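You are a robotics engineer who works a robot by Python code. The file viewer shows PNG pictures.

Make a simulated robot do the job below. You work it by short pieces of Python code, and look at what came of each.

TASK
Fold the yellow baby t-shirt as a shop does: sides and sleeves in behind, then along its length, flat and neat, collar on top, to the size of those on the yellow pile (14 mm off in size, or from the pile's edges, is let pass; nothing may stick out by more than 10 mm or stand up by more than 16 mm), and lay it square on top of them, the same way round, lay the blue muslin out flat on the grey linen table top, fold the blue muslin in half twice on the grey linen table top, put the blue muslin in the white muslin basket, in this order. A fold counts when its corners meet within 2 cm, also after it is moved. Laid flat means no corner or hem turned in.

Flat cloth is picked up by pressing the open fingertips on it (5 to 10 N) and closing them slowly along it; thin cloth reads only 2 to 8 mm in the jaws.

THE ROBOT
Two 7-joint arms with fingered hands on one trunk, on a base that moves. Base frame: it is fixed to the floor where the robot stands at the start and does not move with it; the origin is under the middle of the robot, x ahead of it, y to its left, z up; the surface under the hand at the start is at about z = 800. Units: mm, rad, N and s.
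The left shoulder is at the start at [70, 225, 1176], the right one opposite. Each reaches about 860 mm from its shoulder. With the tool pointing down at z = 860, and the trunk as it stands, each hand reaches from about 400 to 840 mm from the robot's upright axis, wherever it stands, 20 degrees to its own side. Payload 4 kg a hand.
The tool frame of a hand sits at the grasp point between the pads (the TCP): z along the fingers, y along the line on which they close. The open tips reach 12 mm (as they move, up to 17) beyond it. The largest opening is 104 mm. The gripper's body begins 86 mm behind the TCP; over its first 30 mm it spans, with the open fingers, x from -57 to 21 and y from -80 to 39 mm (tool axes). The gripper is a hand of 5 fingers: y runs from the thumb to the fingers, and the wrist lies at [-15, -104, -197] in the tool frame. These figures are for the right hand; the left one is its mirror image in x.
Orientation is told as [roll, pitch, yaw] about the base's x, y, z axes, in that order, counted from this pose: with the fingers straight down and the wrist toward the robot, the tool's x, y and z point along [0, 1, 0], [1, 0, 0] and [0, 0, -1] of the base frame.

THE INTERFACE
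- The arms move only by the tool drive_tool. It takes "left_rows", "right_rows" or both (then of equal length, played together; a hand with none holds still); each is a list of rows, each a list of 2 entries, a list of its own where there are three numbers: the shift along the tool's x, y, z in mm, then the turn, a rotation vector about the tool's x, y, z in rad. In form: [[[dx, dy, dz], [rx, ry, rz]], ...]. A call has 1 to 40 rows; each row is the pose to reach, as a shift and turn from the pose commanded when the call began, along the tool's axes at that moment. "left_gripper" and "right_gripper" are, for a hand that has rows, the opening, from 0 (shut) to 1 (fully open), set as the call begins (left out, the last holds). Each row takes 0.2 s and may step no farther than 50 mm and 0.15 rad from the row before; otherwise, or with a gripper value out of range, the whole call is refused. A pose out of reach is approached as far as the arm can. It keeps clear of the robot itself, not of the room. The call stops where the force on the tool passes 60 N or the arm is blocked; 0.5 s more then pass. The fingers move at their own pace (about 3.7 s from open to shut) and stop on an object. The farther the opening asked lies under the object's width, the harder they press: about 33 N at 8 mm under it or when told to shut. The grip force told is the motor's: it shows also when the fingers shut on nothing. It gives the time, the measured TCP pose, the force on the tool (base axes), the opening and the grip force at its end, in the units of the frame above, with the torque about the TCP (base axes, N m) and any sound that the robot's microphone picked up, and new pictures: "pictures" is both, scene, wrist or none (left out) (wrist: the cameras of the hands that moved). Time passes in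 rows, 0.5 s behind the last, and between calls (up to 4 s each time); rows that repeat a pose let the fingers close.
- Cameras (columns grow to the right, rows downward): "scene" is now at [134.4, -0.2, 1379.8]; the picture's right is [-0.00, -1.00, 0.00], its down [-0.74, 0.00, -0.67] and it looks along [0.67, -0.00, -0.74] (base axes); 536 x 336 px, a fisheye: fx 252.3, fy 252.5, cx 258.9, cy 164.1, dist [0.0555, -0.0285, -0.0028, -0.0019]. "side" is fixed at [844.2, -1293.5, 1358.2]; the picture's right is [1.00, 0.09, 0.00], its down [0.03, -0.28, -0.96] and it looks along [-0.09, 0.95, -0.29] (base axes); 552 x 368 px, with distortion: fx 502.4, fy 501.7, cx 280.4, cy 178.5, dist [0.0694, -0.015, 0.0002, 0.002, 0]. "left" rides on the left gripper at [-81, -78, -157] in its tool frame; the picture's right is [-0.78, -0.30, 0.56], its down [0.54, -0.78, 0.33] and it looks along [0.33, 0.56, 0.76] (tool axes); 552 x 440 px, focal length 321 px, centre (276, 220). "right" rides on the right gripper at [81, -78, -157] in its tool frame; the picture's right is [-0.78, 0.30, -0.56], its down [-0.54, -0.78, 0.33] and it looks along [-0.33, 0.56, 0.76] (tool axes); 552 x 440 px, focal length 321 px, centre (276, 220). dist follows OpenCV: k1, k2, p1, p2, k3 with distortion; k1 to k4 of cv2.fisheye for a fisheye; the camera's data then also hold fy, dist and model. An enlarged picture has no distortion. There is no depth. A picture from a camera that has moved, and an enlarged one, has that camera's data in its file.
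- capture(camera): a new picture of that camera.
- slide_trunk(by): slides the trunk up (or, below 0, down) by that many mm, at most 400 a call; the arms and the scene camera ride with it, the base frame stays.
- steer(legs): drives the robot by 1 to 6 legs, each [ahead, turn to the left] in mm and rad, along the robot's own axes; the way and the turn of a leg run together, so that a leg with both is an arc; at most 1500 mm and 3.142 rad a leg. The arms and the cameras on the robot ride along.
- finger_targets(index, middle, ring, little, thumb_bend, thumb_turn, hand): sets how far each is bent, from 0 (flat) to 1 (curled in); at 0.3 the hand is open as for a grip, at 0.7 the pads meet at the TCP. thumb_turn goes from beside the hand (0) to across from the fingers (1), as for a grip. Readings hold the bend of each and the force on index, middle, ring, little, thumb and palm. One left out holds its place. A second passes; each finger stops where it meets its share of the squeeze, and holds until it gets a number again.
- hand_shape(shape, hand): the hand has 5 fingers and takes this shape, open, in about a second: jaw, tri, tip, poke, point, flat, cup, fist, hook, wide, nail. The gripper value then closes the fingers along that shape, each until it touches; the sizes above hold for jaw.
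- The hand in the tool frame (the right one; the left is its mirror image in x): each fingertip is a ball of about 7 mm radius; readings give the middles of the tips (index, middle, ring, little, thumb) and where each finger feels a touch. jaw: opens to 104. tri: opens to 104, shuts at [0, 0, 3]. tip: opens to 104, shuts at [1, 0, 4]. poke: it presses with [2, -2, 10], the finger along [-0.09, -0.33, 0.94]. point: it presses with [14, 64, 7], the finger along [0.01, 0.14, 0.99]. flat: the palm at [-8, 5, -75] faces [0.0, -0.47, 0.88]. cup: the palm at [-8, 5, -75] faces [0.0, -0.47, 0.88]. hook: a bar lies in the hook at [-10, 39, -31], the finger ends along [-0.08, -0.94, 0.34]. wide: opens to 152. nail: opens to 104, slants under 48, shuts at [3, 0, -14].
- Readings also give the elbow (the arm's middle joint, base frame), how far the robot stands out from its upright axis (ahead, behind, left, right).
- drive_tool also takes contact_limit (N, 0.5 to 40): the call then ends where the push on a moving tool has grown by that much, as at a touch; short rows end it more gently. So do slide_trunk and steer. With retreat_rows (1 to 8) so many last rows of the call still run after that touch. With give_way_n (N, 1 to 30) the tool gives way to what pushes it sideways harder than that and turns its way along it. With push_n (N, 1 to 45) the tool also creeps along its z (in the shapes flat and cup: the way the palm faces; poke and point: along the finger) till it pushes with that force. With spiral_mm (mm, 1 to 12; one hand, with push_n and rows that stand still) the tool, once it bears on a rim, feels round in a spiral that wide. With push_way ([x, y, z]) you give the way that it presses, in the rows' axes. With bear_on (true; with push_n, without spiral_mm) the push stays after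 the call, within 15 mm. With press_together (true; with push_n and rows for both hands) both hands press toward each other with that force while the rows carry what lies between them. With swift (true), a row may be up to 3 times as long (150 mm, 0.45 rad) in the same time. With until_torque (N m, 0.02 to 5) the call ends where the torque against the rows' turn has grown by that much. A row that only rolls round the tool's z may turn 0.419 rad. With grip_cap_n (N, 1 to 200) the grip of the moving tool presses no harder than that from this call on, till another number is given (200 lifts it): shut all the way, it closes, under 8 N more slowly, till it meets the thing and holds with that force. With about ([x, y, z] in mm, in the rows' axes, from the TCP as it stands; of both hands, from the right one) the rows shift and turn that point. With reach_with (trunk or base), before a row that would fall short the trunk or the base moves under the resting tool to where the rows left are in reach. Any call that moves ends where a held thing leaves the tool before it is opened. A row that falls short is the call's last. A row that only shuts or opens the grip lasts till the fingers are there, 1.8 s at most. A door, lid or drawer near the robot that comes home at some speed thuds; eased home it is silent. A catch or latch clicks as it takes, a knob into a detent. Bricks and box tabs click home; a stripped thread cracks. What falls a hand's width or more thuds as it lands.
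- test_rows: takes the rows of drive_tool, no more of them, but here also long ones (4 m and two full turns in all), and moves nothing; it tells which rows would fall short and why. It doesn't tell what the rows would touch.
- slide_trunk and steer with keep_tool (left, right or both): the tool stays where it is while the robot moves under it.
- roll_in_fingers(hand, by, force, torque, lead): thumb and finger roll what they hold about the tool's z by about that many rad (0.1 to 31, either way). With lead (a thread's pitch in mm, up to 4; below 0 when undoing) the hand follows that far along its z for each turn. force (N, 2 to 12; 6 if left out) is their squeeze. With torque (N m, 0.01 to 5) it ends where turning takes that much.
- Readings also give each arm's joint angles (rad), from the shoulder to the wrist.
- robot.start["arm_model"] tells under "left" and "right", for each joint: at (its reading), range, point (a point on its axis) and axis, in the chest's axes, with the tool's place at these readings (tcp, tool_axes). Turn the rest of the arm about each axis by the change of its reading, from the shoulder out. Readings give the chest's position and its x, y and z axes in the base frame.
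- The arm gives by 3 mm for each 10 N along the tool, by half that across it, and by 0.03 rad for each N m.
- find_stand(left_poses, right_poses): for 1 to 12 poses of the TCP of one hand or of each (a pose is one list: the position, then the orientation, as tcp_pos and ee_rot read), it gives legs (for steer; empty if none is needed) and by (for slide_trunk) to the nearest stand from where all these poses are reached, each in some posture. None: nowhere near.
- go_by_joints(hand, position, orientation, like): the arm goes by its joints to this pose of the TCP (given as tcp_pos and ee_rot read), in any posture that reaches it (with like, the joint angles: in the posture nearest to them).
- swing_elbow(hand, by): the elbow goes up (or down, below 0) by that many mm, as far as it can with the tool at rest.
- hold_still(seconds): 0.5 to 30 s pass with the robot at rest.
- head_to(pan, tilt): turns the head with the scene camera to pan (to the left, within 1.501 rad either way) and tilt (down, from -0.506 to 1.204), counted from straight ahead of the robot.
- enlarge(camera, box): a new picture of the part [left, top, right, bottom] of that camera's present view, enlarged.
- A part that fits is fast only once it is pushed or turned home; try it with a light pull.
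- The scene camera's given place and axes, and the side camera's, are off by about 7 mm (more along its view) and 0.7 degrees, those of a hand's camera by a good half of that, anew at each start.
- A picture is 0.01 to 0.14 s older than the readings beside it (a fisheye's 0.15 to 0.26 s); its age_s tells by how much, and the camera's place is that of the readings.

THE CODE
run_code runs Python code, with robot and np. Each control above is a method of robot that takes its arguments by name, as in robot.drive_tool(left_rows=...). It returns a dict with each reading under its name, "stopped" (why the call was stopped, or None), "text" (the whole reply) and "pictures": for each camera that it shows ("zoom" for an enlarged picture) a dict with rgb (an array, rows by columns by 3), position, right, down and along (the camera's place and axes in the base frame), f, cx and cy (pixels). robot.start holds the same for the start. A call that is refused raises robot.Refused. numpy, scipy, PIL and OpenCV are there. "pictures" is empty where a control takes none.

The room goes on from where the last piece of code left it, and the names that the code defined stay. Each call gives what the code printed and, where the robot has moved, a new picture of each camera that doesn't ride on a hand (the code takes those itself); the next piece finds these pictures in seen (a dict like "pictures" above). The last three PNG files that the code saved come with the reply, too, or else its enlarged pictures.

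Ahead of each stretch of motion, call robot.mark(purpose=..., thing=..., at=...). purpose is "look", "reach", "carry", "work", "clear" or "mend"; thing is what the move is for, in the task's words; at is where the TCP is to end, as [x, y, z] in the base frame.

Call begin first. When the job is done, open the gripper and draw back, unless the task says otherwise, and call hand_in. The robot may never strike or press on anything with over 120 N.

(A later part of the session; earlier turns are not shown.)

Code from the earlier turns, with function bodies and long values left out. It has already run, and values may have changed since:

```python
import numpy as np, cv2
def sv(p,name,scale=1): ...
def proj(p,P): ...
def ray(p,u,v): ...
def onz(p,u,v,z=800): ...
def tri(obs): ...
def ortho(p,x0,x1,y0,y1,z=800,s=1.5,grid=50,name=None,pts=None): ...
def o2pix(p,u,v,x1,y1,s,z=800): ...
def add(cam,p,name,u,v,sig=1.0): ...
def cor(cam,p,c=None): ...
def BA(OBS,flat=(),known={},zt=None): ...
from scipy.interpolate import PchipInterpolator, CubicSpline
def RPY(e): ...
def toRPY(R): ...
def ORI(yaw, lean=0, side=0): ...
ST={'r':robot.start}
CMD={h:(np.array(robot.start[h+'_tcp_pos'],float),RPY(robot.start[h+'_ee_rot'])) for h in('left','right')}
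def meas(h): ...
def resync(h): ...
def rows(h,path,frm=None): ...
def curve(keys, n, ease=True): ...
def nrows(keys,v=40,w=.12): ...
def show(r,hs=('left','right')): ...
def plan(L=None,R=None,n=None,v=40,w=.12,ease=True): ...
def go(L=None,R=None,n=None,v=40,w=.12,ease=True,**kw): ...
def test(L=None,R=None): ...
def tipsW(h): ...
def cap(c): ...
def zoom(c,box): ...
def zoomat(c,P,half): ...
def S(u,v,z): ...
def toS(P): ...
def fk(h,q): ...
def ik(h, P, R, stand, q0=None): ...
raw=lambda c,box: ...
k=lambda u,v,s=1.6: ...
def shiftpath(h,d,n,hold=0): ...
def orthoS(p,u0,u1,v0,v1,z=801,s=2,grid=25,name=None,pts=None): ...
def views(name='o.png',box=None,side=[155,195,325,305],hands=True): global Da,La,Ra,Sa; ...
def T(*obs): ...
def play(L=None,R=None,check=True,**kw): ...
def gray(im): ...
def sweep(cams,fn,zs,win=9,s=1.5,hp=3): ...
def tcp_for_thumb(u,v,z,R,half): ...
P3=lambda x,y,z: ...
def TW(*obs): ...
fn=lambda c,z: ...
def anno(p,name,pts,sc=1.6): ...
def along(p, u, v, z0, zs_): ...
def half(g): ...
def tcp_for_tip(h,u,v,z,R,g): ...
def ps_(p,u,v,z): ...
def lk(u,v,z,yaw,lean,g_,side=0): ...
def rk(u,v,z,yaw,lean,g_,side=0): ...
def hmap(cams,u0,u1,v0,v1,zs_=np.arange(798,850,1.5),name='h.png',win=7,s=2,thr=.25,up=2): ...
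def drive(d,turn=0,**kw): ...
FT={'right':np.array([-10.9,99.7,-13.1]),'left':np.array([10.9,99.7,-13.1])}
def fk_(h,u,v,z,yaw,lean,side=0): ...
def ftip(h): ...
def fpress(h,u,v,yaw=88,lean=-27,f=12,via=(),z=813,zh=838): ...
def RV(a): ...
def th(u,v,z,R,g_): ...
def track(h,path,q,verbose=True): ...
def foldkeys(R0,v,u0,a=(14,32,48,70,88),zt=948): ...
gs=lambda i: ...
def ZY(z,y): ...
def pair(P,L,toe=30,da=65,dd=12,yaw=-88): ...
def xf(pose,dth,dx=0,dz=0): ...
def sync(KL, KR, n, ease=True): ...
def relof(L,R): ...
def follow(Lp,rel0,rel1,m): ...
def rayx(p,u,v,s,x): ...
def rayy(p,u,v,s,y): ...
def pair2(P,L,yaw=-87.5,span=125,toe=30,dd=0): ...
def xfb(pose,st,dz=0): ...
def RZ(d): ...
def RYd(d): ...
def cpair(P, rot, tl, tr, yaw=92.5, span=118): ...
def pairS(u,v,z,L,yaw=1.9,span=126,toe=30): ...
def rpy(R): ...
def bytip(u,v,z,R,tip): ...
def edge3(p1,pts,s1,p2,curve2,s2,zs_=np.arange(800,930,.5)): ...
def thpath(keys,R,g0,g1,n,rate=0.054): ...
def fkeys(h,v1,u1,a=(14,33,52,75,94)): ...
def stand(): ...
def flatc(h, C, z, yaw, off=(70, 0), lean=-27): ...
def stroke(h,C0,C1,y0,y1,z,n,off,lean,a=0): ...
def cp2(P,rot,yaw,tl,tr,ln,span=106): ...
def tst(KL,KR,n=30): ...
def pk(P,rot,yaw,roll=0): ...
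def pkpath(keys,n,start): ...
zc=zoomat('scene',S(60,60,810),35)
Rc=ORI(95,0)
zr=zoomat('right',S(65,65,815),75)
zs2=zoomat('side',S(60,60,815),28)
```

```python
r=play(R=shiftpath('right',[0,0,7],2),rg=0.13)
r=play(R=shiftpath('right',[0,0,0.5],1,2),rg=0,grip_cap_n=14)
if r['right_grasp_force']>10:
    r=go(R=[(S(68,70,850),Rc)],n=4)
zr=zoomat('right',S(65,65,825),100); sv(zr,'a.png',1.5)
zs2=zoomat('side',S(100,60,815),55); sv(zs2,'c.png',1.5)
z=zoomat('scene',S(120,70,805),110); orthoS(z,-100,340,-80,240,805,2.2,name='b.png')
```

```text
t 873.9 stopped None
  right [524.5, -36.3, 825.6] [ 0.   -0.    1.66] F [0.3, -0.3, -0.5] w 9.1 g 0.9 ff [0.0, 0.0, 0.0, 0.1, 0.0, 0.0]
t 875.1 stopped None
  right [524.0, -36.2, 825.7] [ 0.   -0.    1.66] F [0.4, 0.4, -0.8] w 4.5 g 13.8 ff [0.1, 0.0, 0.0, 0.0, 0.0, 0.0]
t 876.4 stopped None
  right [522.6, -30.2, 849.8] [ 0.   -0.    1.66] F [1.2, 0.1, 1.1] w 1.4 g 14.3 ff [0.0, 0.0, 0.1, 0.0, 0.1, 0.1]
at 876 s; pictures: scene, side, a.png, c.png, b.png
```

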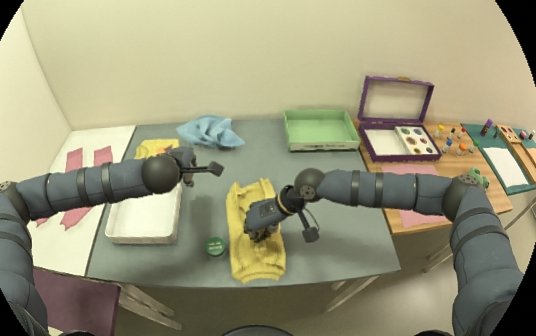

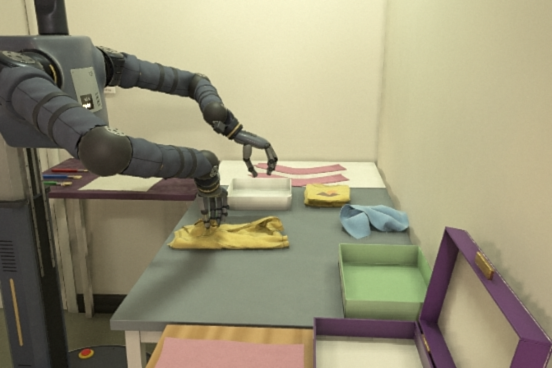

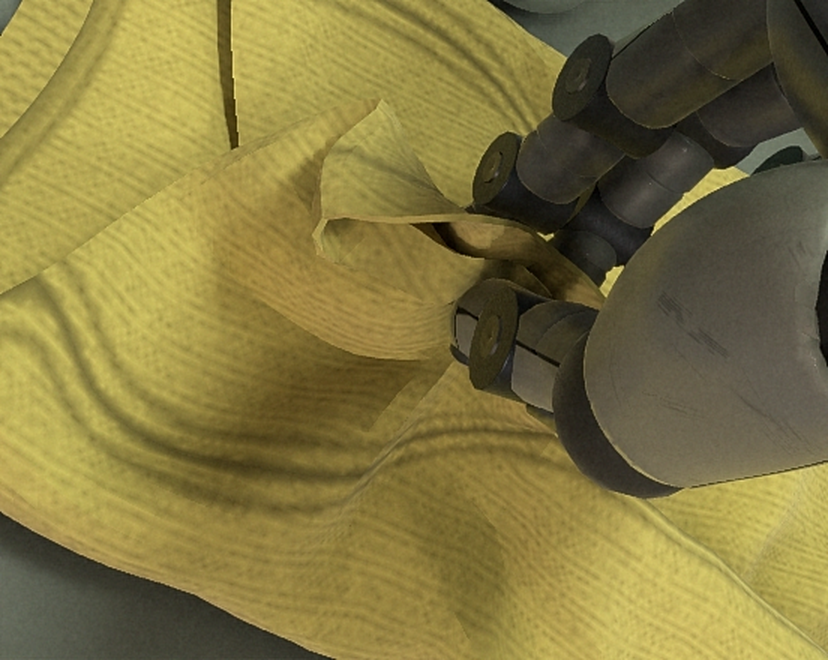

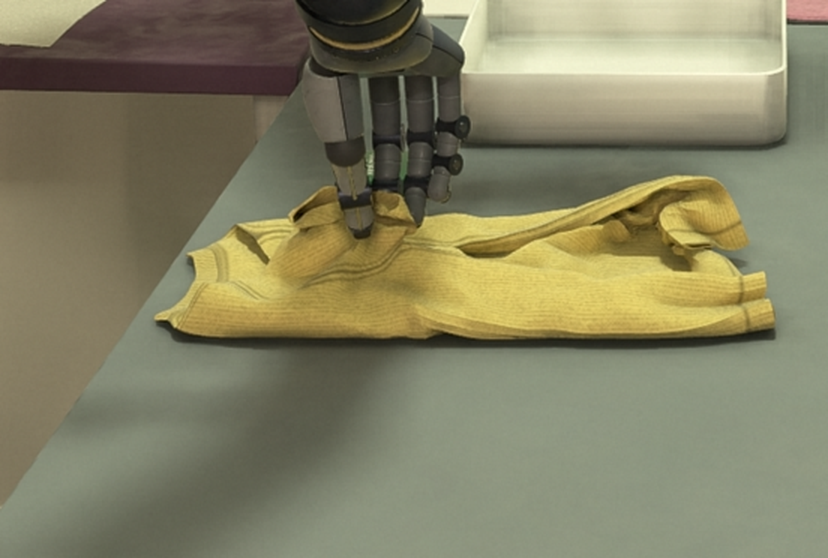

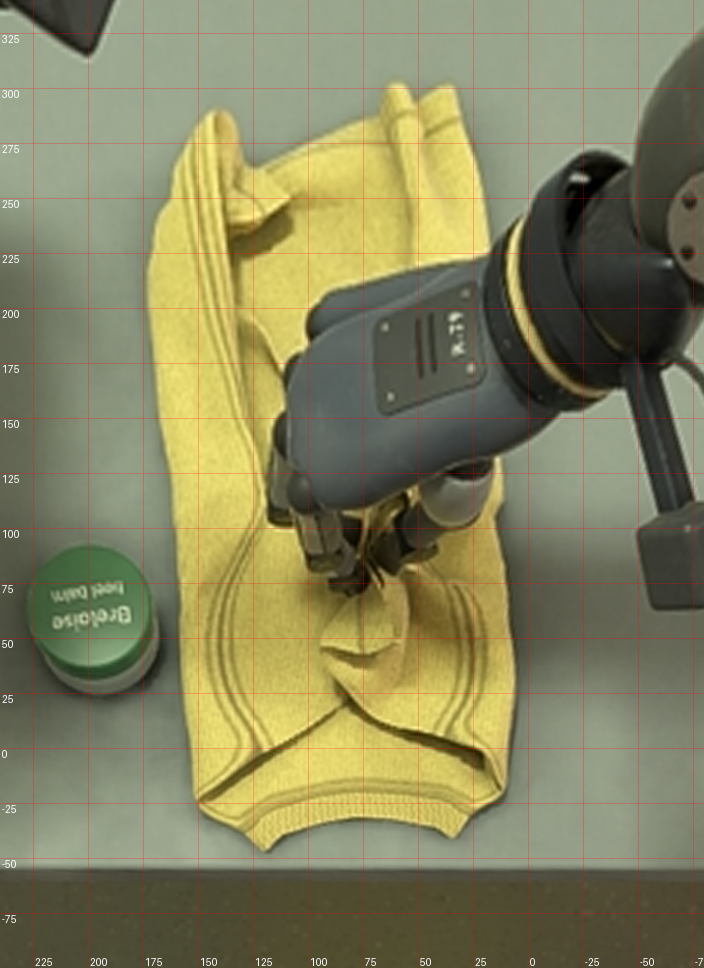

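```python
robot.mark(purpose='work',thing='yellow baby t-shirt',at=S(64,94,829).tolist())
r=go(R=[(S(66,86,850),ORI(95,14)),(S(64,94,829),ORI(95,32))],n=8)
zs2=zoomat('side',S(100,60,815),55); sv(zs2,'c.png',1.5)
z=zoomat('scene',S(120,70,805),110); orthoS(z,-100,340,-80,240,805,2.2,name='b.png')
pr=cap('right'); sv(pr,'a.png',1.5)
```

```text
t 878.5 stopped None
  right [518.4, -6.6, 829.0] [-0.    0.56  1.65] F [0.0, 0.1, 0.8] w 1.4 g 13.7 ff [0.0, 0.0, 0.0, 0.0, 0.0, 0.0]
at 878 s; pictures: scene, side, c.png, b.png, a.png
```

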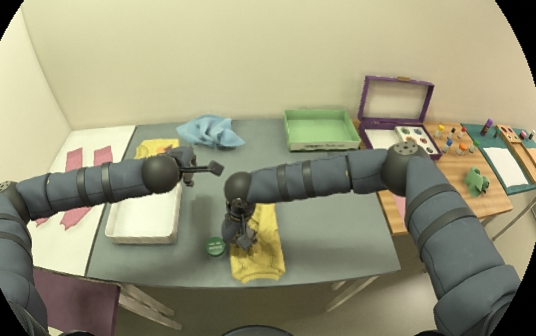

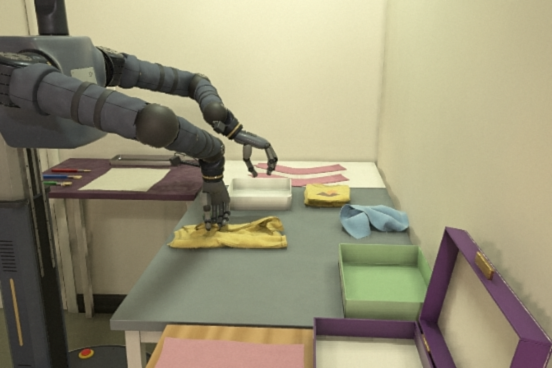

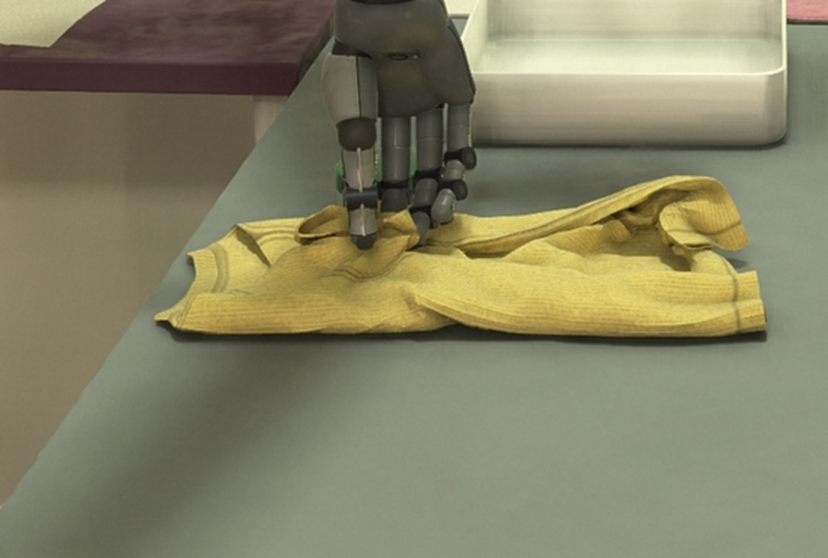

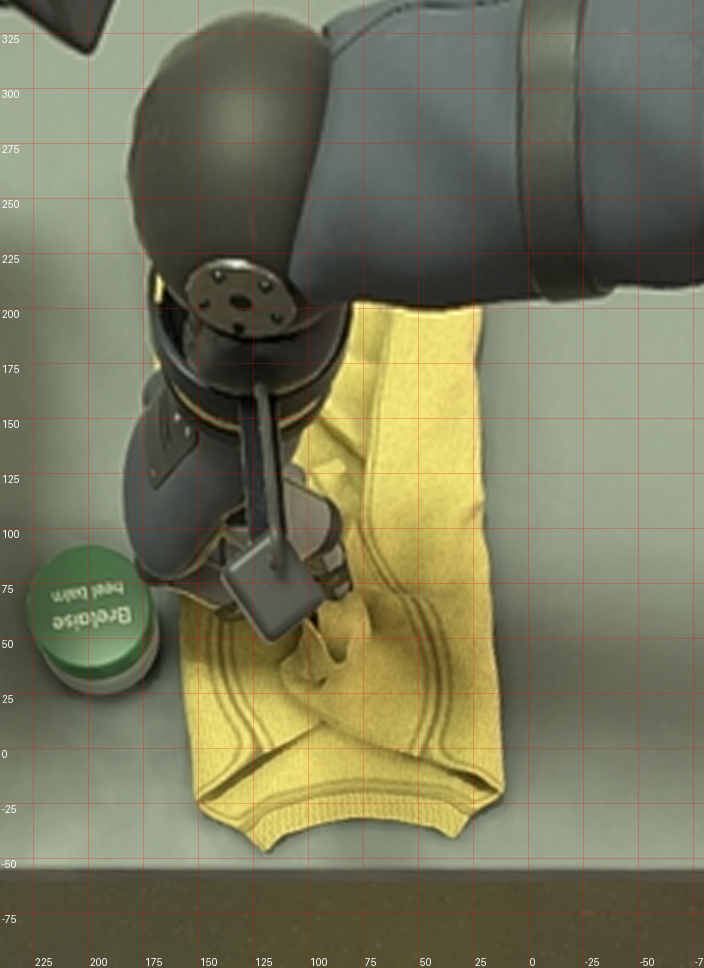

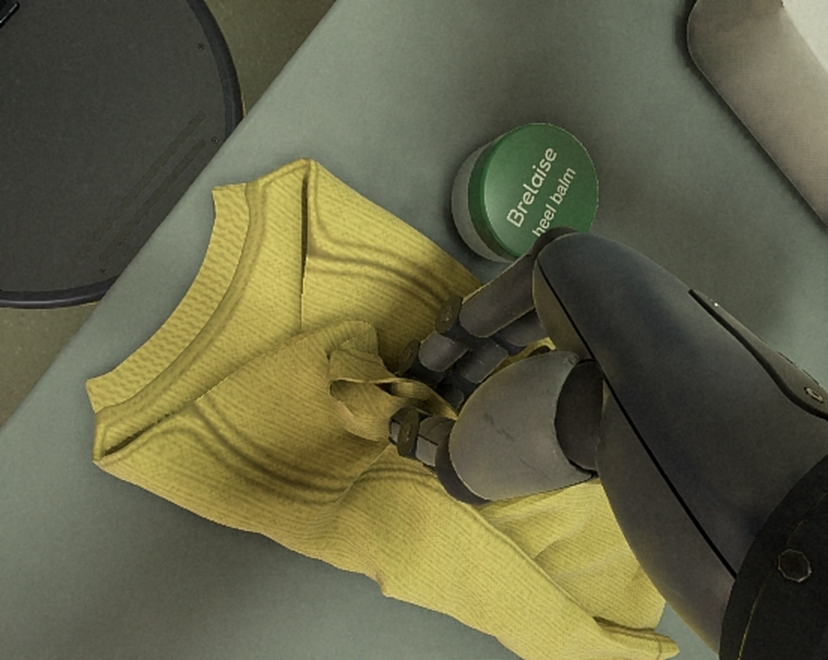

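```python
r=go(R=[(S(60,100,829),ORI(95,32))],n=3)
robot.mark(purpose='clear',thing='yellow baby t-shirt',at=S(70,120,900).tolist())
r=go(R=[(S(60,104,832),ORI(95,26))],n=3,rg=0.17)
r=go(R=[(S(60,120,834),ORI(95,8)),(S(60,134,838),ORI(95,0)),(S(66,130,870),ORI(93,-8)),(S(100,60,930),ORI(80,-20))],n=12)
zs2=zoomat('side',S(130,60,815),58); sv(zs2,'c.png',1.5)
z=zoomat('scene',S(120,70,805),110); orthoS(z,-100,340,-80,240,805,2.2,name='b.png')
pr=cap('right'); sv(pr,'a.png',1.5)
```

```text
t 879.3 stopped None
  right [513.7, -0.8, 828.5] [-0.    0.56  1.65] F [0.7, -0.9, 1.3] w 1.4 g 14.2 ff [0.0, 0.0, 0.0, 0.0, 0.0, 0.0]
t 880.9 stopped None
  right [514.0, 3.0, 832.0] [-0.    0.45  1.65] F [-0.3, 0.3, 0.9] w 17.5 g 0.1 ff [0.0, 0.1, 0.0, 0.1, 0.0, 0.1]
t 883.9 stopped None
  right [554.9, -39.9, 929.7] [ 0.   -0.35  1.4 ] F [-0.2, -0.5, -0.4] w 17.8 g 0.0 ff [0.1, 0.0, 0.0, 0.0, 0.1, 0.0]
at 884 s; pictures: scene, side, c.png, b.png, a.png
```

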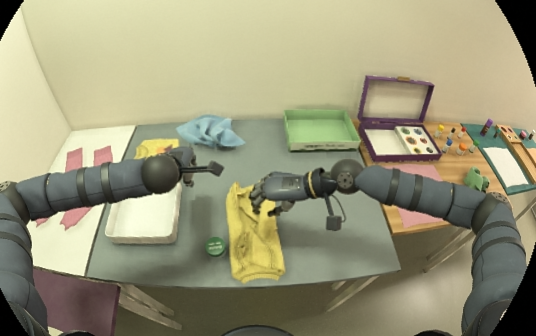

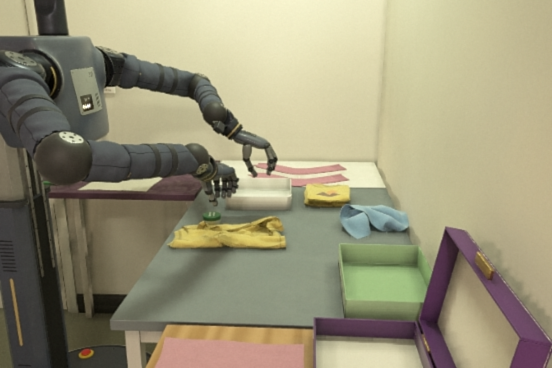

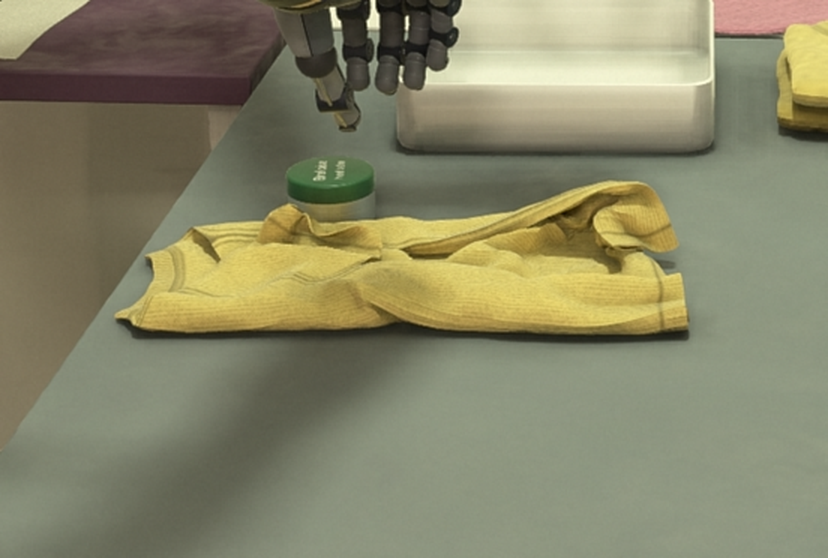

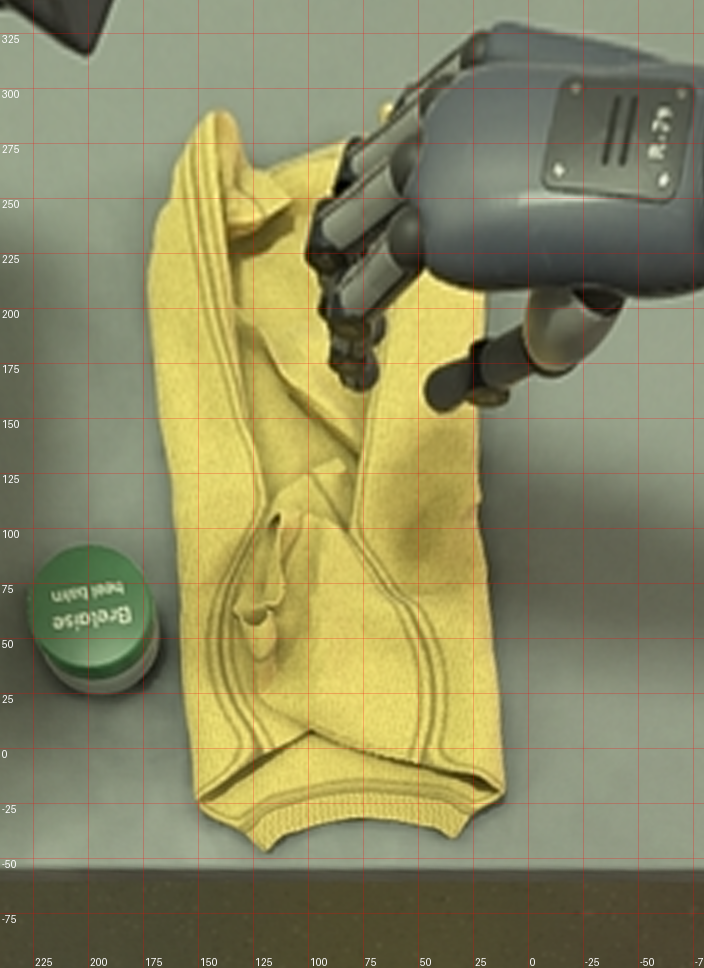

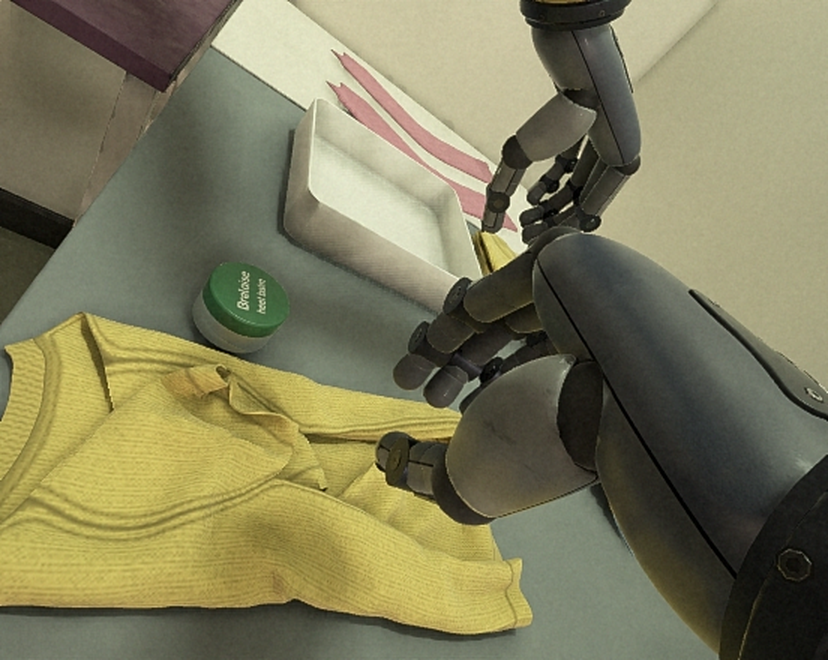

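```python
zr=zoomat('right',S(70,118,818),65); sv(zr,'a.png',1.5)
zc=zoomat('scene',S(70,110,815),32); sv(zc,'b.png',1.5)
zs2=zoomat('side',S(70,115,818),24); sv(zs2,'c.png',1.5)
```

```text
at 884 s; pictures: a.png, b.png, c.png
```

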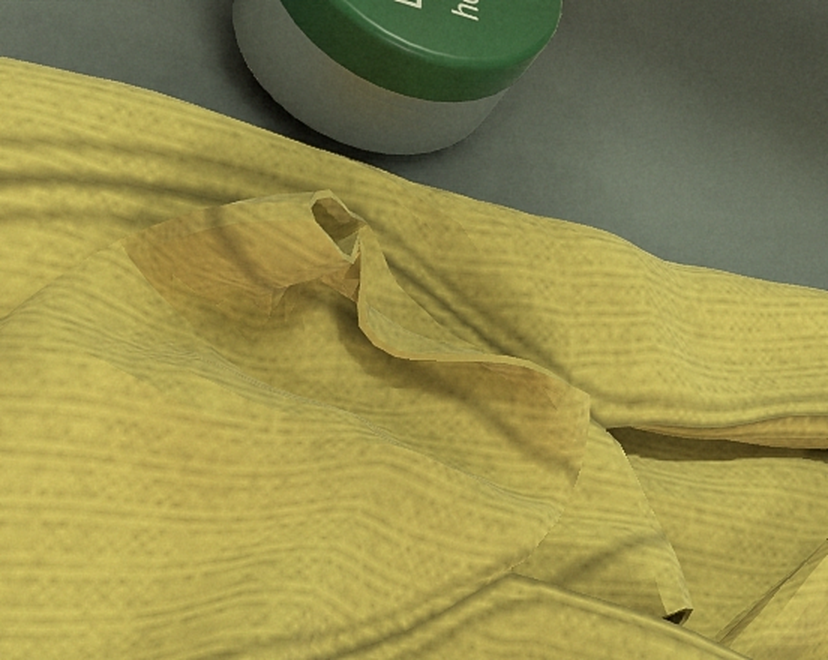

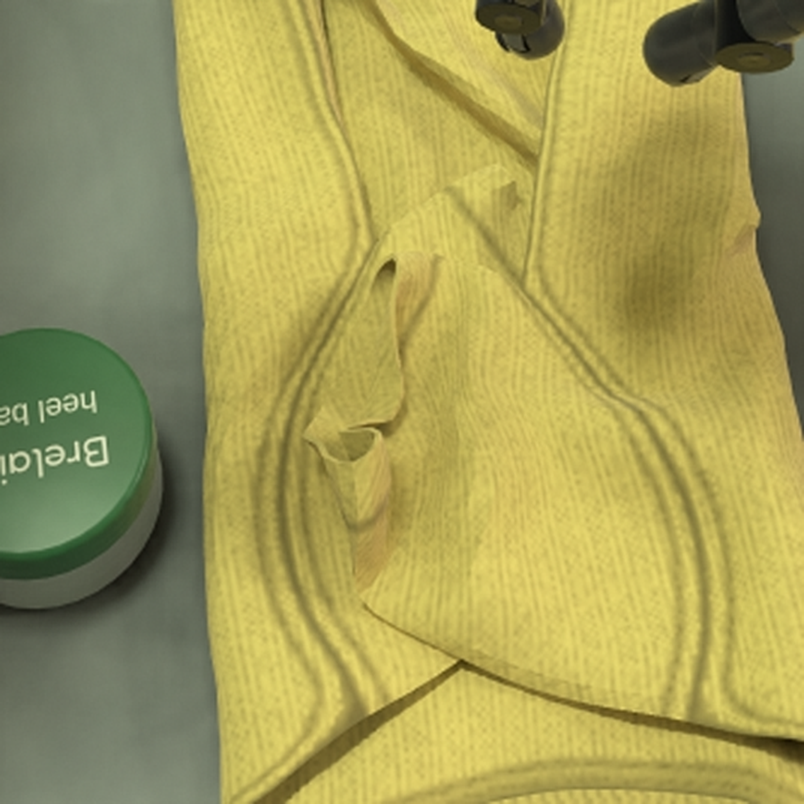

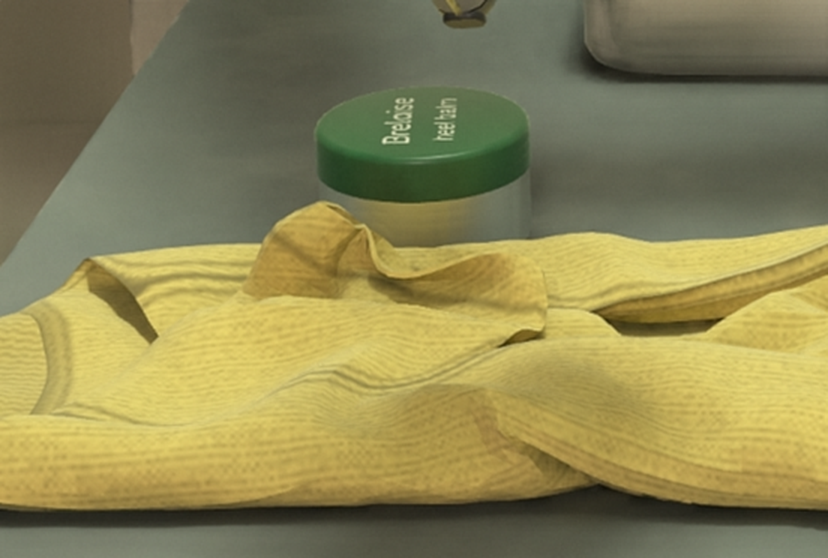

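```python
pl=cap('left'); sv(pl,'a.png',1.5)
zc2=zoomat('scene',S(245,110,815),32); sv(zc2,'b.png',1.5)
zs3=zoomat('side',S(235,110,818),28); sv(zs3,'c.png',1.5)
print('cuff top',T((zr,325,192,1.5),(zc,350,432,1.5),(zs2,328,203,1.5)))
print('cuff mid',T((zr,385,352,1.5),(zc,402,400,1.5),(zs2,395,277,1.5)))
print('cuff far',T((zr,588,395,1.5),(zc,392,256,1.5),(zs2,543,268,1.5)))
print('cuff base near',T((zr,125,241,1.5),(zc,362,600,1.5),(zs2,243,290,1.5)))
print(FT)
```

```text
cuff top (array([ 47. , 123. , 835.2]), array([2.4, 2. , 1.9]))
cuff mid (array([ 64.7, 111. , 818.9]), array([1.1, 1.3, 0.3]))
cuff far (array([100.4, 113.2, 821.4]), array([1.1, 1.8, 0.7]))
cuff base near (array([ 23.2, 121.8, 809.7]), array([1.3, 2.6, 1.5]))
{'right': array([-10.2, 105.5, -20.5]), 'left': array([ 10.2, 105.5, -20.5])}
at 884 s; pictures: a.png, b.png, c.png
```

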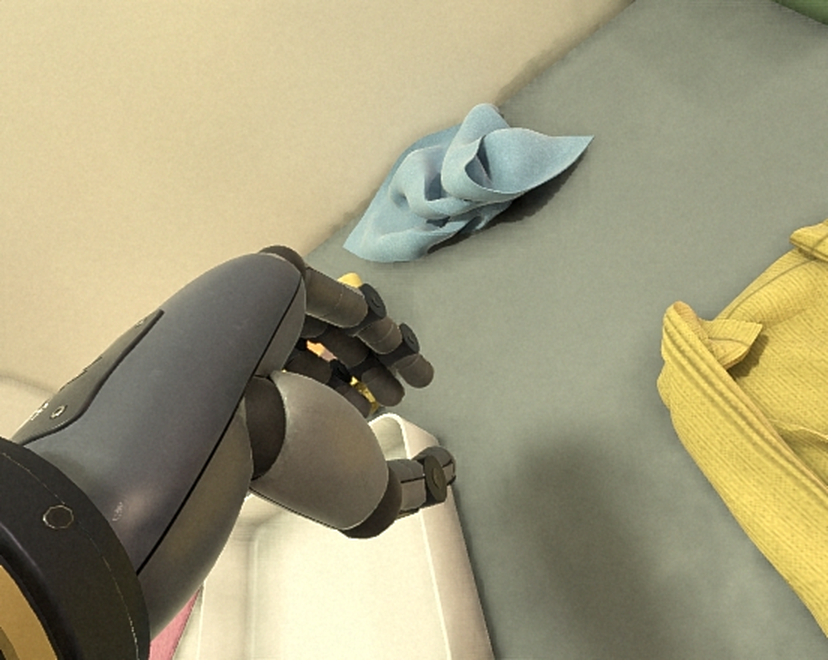

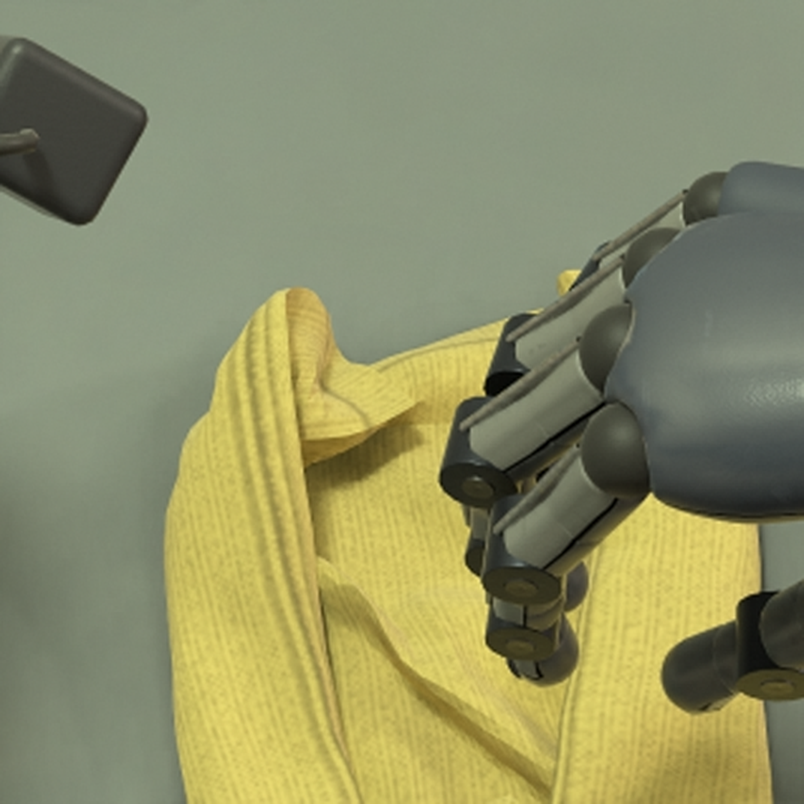

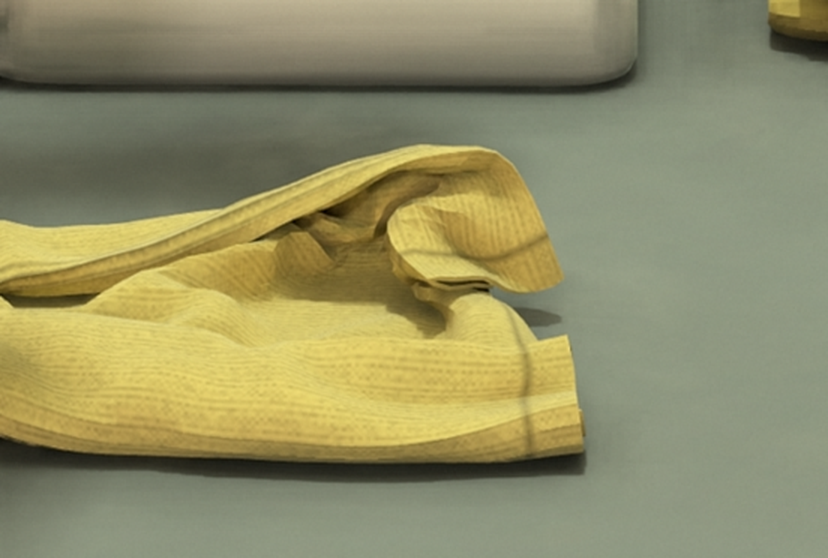

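```python
outl=np.array([(-47,119),(-25,150),(100,161),(215,174),(290,145),(300,35),(200,20),(100,21),(-20,11),(-42,34)],float)
C0=np.array([125.,92.])
def rotpath(ctrl,ang,n):
    K=np.array(ctrl,float); f=PchipInterpolator(K[:,0],K[:,1:]); s=np.arange(1,n+1)/n; s=np.clip(0.6*s+0.4*(0.5-0.5*np.cos(np.pi*s)),0,1); return f(s)
def clear(Q):
    o=np.concatenate([np.linspace(outl[i],outl[(i+1)%len(outl)],12) for i in range(len(outl))])-C0; out=[]
    for u,v,a in Q:
        P=o@RZ(a)[:2,:2].T+[u,v]; out.append((np.linalg.norm(P-[55,194],axis=1).min()-27,P[:,0].min()))
    return np.array(out).round(0)
Qc=rotpath([(0,125,92,0),(.25,135,20,30),(.5,125,-25,85),(.75,85,-5,140),(1,40,45,174)],0,36); print('ccw',clear(Qc).T)
Qw=rotpath([(0,125,92,0),(.25,135,0,-12),(.5,125,-28,-70),(.75,100,0,-140),(1,40,45,-186)],0,36); print('cw',clear(Qw).T)
def tpath(h,P,pre=[]):
    t=robot.test_rows(**{h+'_rows':rows(h,pre+P)}); return [l[:260] for l in t['text'].split('\n') if 'fingertips' not in l]
Pc=[flatc('right',S(u,v,0),815,-18+a,(60,0)) for u,v,a in Qc]
print(tpath('right',Pc[::2],[flatc('right',S(125,92,0),850,-18,(60,0))]))
Pw=[flatc('right',S(u,v,0),815,160+a,(68,0)) for u,v,a in Qw]
print(tpath('right',Pw[::2],[flatc('right',S(125,92,0),880,120,(68,0)),flatc('right',S(125,92,0),850,160,(68,0))]))
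```

```text
ccw [[  18.   25.   34.   43.   52.   61.   70.   78.   84.   88.   90.   89.
    83.   77.   72.   62.   46.   32.   29.   30.   23.   11.    5.   20.
    37.   49.   57.   62.   64.   65.   66.   64.   62.   59.   55.   51.]
 [ -46.  -45.  -45.  -44.  -43.  -41.  -39.  -37.  -34.  -29.  -24.  -19.
   -13.   -4.    8.   22.   37.   51.   36.   20.    6.  -15.  -36.  -54.
   -68.  -80.  -89.  -97. -104. -110. -114. -118. -122. -125. -127. -130.]]
cw [[  18.   27.   36.   46.   55.   63.   70.   77.   82.   84.   85.   80.
    70.   57.   46.   40.   32.   34.   34.   26.   25.   29.   40.   57.
    69.   76.   79.   80.   78.   76.   71.   67.   63.   59.   55.   51.]
 [ -46.  -44.  -43.  -41.  -39.  -38.  -38.  -38.  -39.  -40.  -41.  -42.
   -42.  -39.  -32.  -25.  -14.   -1.   16.   37.   34.    3.  -23.  -45.
   -62.  -75.  -86.  -95. -102. -108. -113. -117. -120. -123. -126. -130.]]
['right hand would fall short: row 17, 18, 19 (row 17: the arm is stretched; short by 3.0 mm and 0.035 rad; the last pose is in reach with the trunk moved by -150.0 mm; with reach_with the robot looks for a place from which the rows are in reach)']
['right hand would fall short: row 2, 3, 4, 5, 6, 7, 8, 9, 10 (row 2: the arm is stretched; short by 24.0 mm and 0.489 rad; another posture of the arm reaches the last pose; with reach_with the robot looks for a place from which the rows are in reach)']
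at 884 s; pictures: scene, side
```

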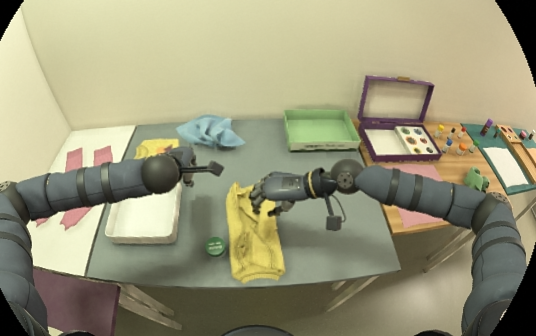

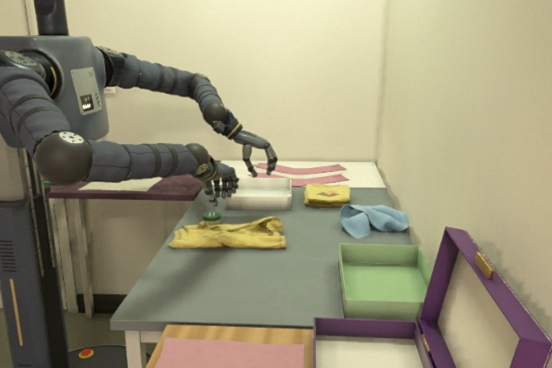

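```python
def fg(h,u,v,z,R,g_): # middle between index and middle tips
    return (S(u,v,z)-R@np.array([-2.6 if h=='right' else 2.6,half(g_),4.]),R)
Rs_=ORI(97,12); g_=0.45
robot.mark(purpose='work',thing='yellow baby t-shirt',at=fg('right',50,138,814,Rs_,g_)[0].tolist())
r=go(R=[fg('right',60,92,860,ORI(93,4),g_),fg('right',53,100,826,Rs_,g_)],n=9,rg=g_)
r=go(R=[fg('right',52,120,824,Rs_,g_),fg('right',51,135,820,Rs_,g_),fg('right',50,139,813,Rs_,g_)],n=9)
zr=zoomat('right',S(60,128,815),90); sv(zr,'a.png',1.5)
zs2=zoomat('side',S(70,115,818),30); sv(zs2,'c.png',1.5)
```

```text
t 886.1 stopped None
  right [508.4, -30.7, 836.5] [-0.    0.21  1.69] F [0.1, -0.1, 1.4] w 45.8 g 0.1 ff [0.0, 0.0, 0.1, 0.0, 0.1, 0.0]
t 888.4 stopped None
  right [503.8, 8.9, 823.5] [-0.    0.21  1.69] F [0.7, -0.7, 2.7] w 45.8 g 0.0 ff [0.1, 0.1, 0.0, 0.0, 0.0, 0.1]
at 888 s; pictures: scene, side, a.png, c.png
```

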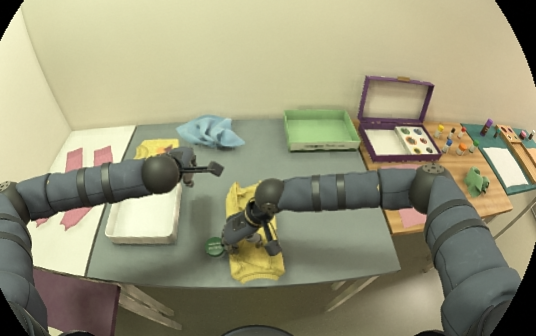

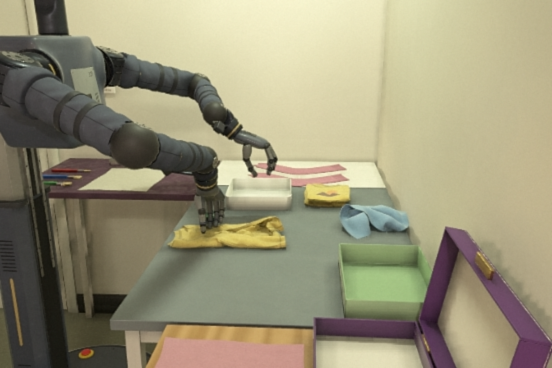

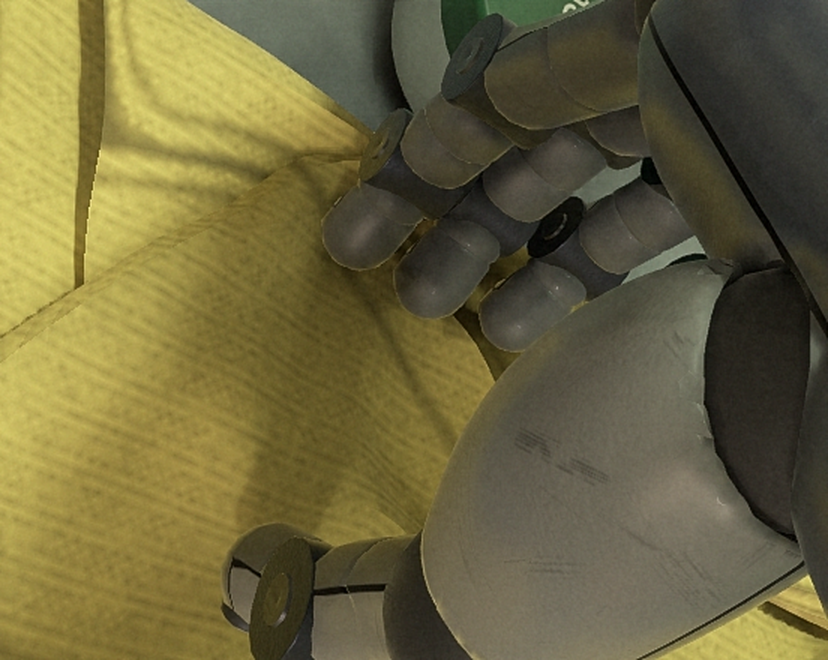

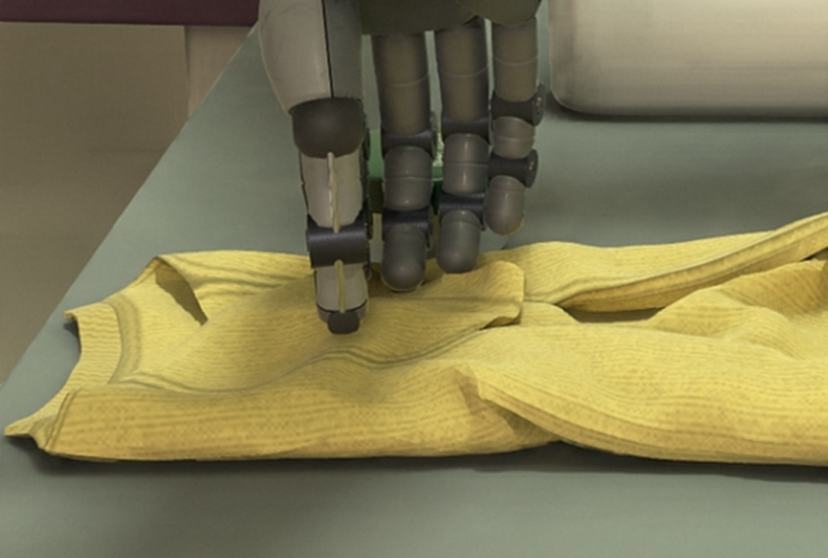

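```python
p0,R0=CMD['right']
Y0=-26
tgt=flatc('right',S(125,92,0),885,Y0,(60,0))
robot.mark(purpose='reach',thing='yellow baby t-shirt',at=tgt[0].tolist())
r=go(R=[(p0+[0,0,30],R0),(S(75,85,890),ORI(60,0))],n=8)
z=zoomat('scene',S(120,70,805),110); orthoS(z,-100,340,-80,240,805,2.2,name='b.png')
zs2=zoomat('side',S(130,60,815),58); sv(zs2,'c.png',1.5)
pr=cap('right'); sv(pr,'a.png',1.5)
print(tgt[0])
```

```text
t 890.3 stopped None
  right [529.2, -15.3, 890.3] [ 0.   -0.    1.05] F [-0.7, -1.0, 1.5] w 46.5 g 0.1 ff [0.0, 0.1, 0.1, 0.0, 0.0, 0.0]
[560.65722181  12.88682146 818.83836853]
at 890 s; pictures: scene, side, b.png, c.png, a.png
```

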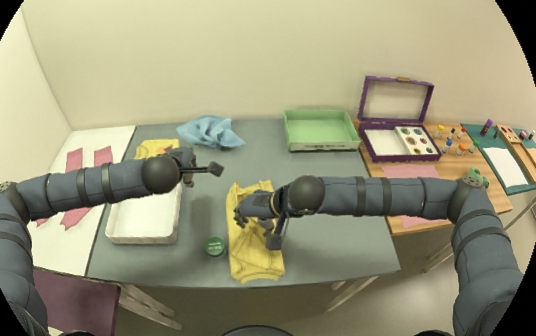

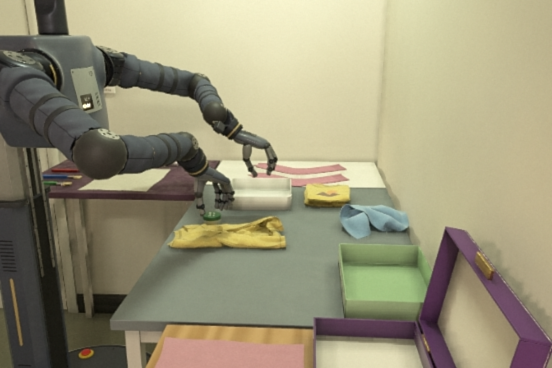

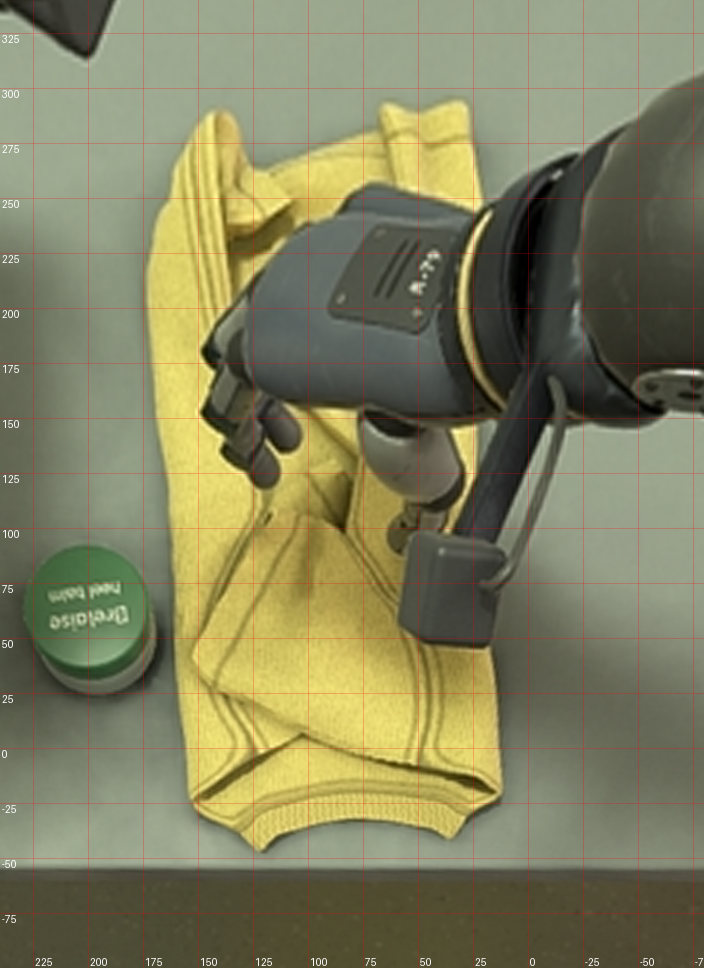

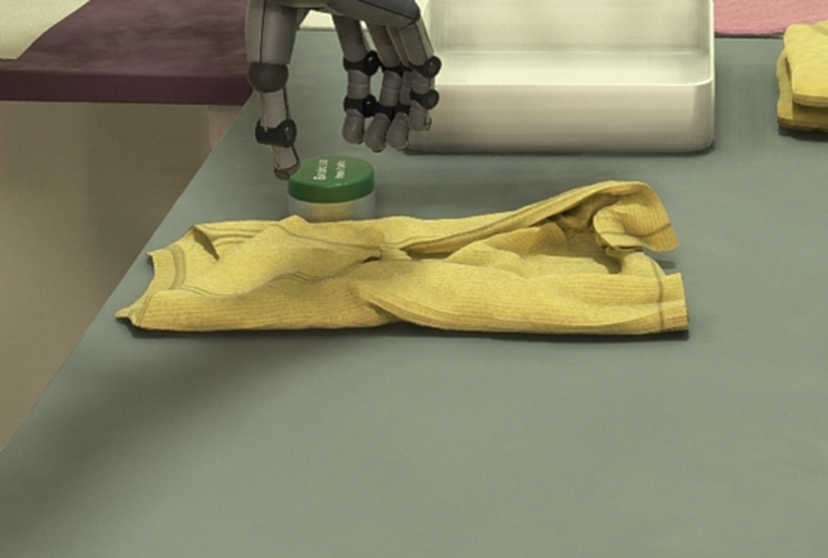

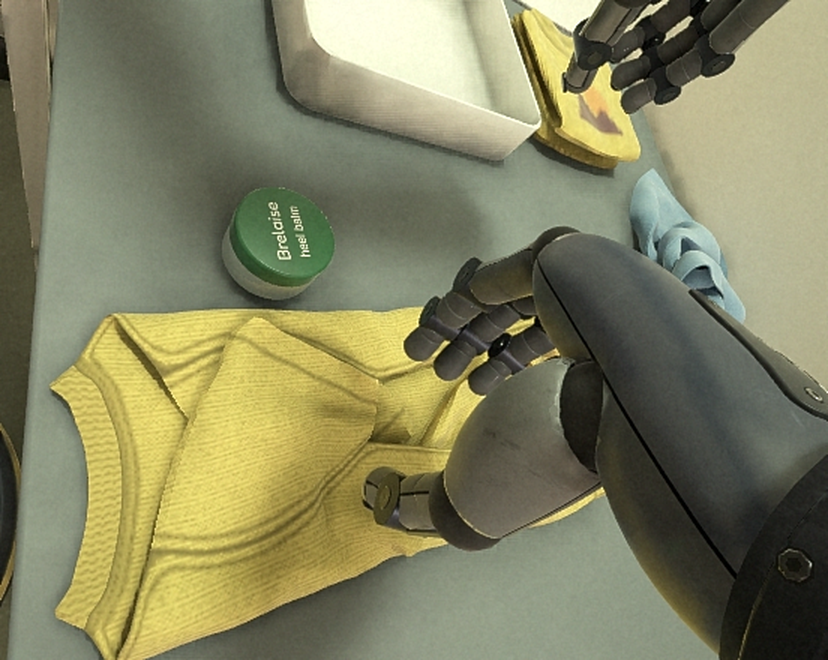

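```python
Y0=-24; off=(60,0); C=S(125,92,0)
Qc=rotpath([(0,125,92,0),(.25,133,15,30),(.5,118,-38,85),(.75,75,-15,140),(1,38,40,176)],0,36); print(clear(Qc)[:,0].min())
Pc=[flatc('right',S(u,v,0),815,Y0+a,off) for u,v,a in Qc]
print(tpath('right',Pc[::2]+[Pc[-1]],[flatc('right',C,850,Y0,off)]))
tg=flatc('right',C,829,Y0,off)
robot.mark(purpose='reach',thing='yellow baby t-shirt',at=tg[0].tolist())
r=robot.hand_shape(shape='flat',hand='right'); ST['r']=r
r=go(R=[flatc('right',C,915,10,off,-20),flatc('right',C,870,Y0+4,off),tg],n=16)
r=play(R=shiftpath('right',[0,0,0],3),push_n=15)
print(tipsW('right').round(0)); print(toS(tipsW('right')).round(0)); print([l for l in r['text'].split('\n') if 'touch' in l])
zs2=zoomat('side',S(130,60,815),58); sv(zs2,'c.png',1.5)
```

```text
17.0
['every row is in reach']
t 894.8 stopped None
  right [560.6, 13.2, 762.3] [-0.   -0.47 -0.42] F [0.7, -0.5, 0.7] w 95.9 g 0.1 ff [0.1, 0.0, 0.0, 0.0, 0.1, 0.0]
t 895.8 stopped None
  right [560.5, 13.3, 750.6] [-0.   -0.47 -0.42] F [0.3, 0.4, 1.3] w 95.9 g 0.1 ff [0.1, 0.0, 0.1, 0.0, 0.1, 0.0]
[[634.  -5. 816.]
 [634. -31. 816.]
 [617. -47. 816.]
 [585. -58. 818.]
 [604.  40. 818.]]
[[181.  92.]
 [180.  66.]
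 [162.  51.]
 [130.  41.]
 [152. 138.]]
[]
at 896 s; pictures: scene, side, c.png
```

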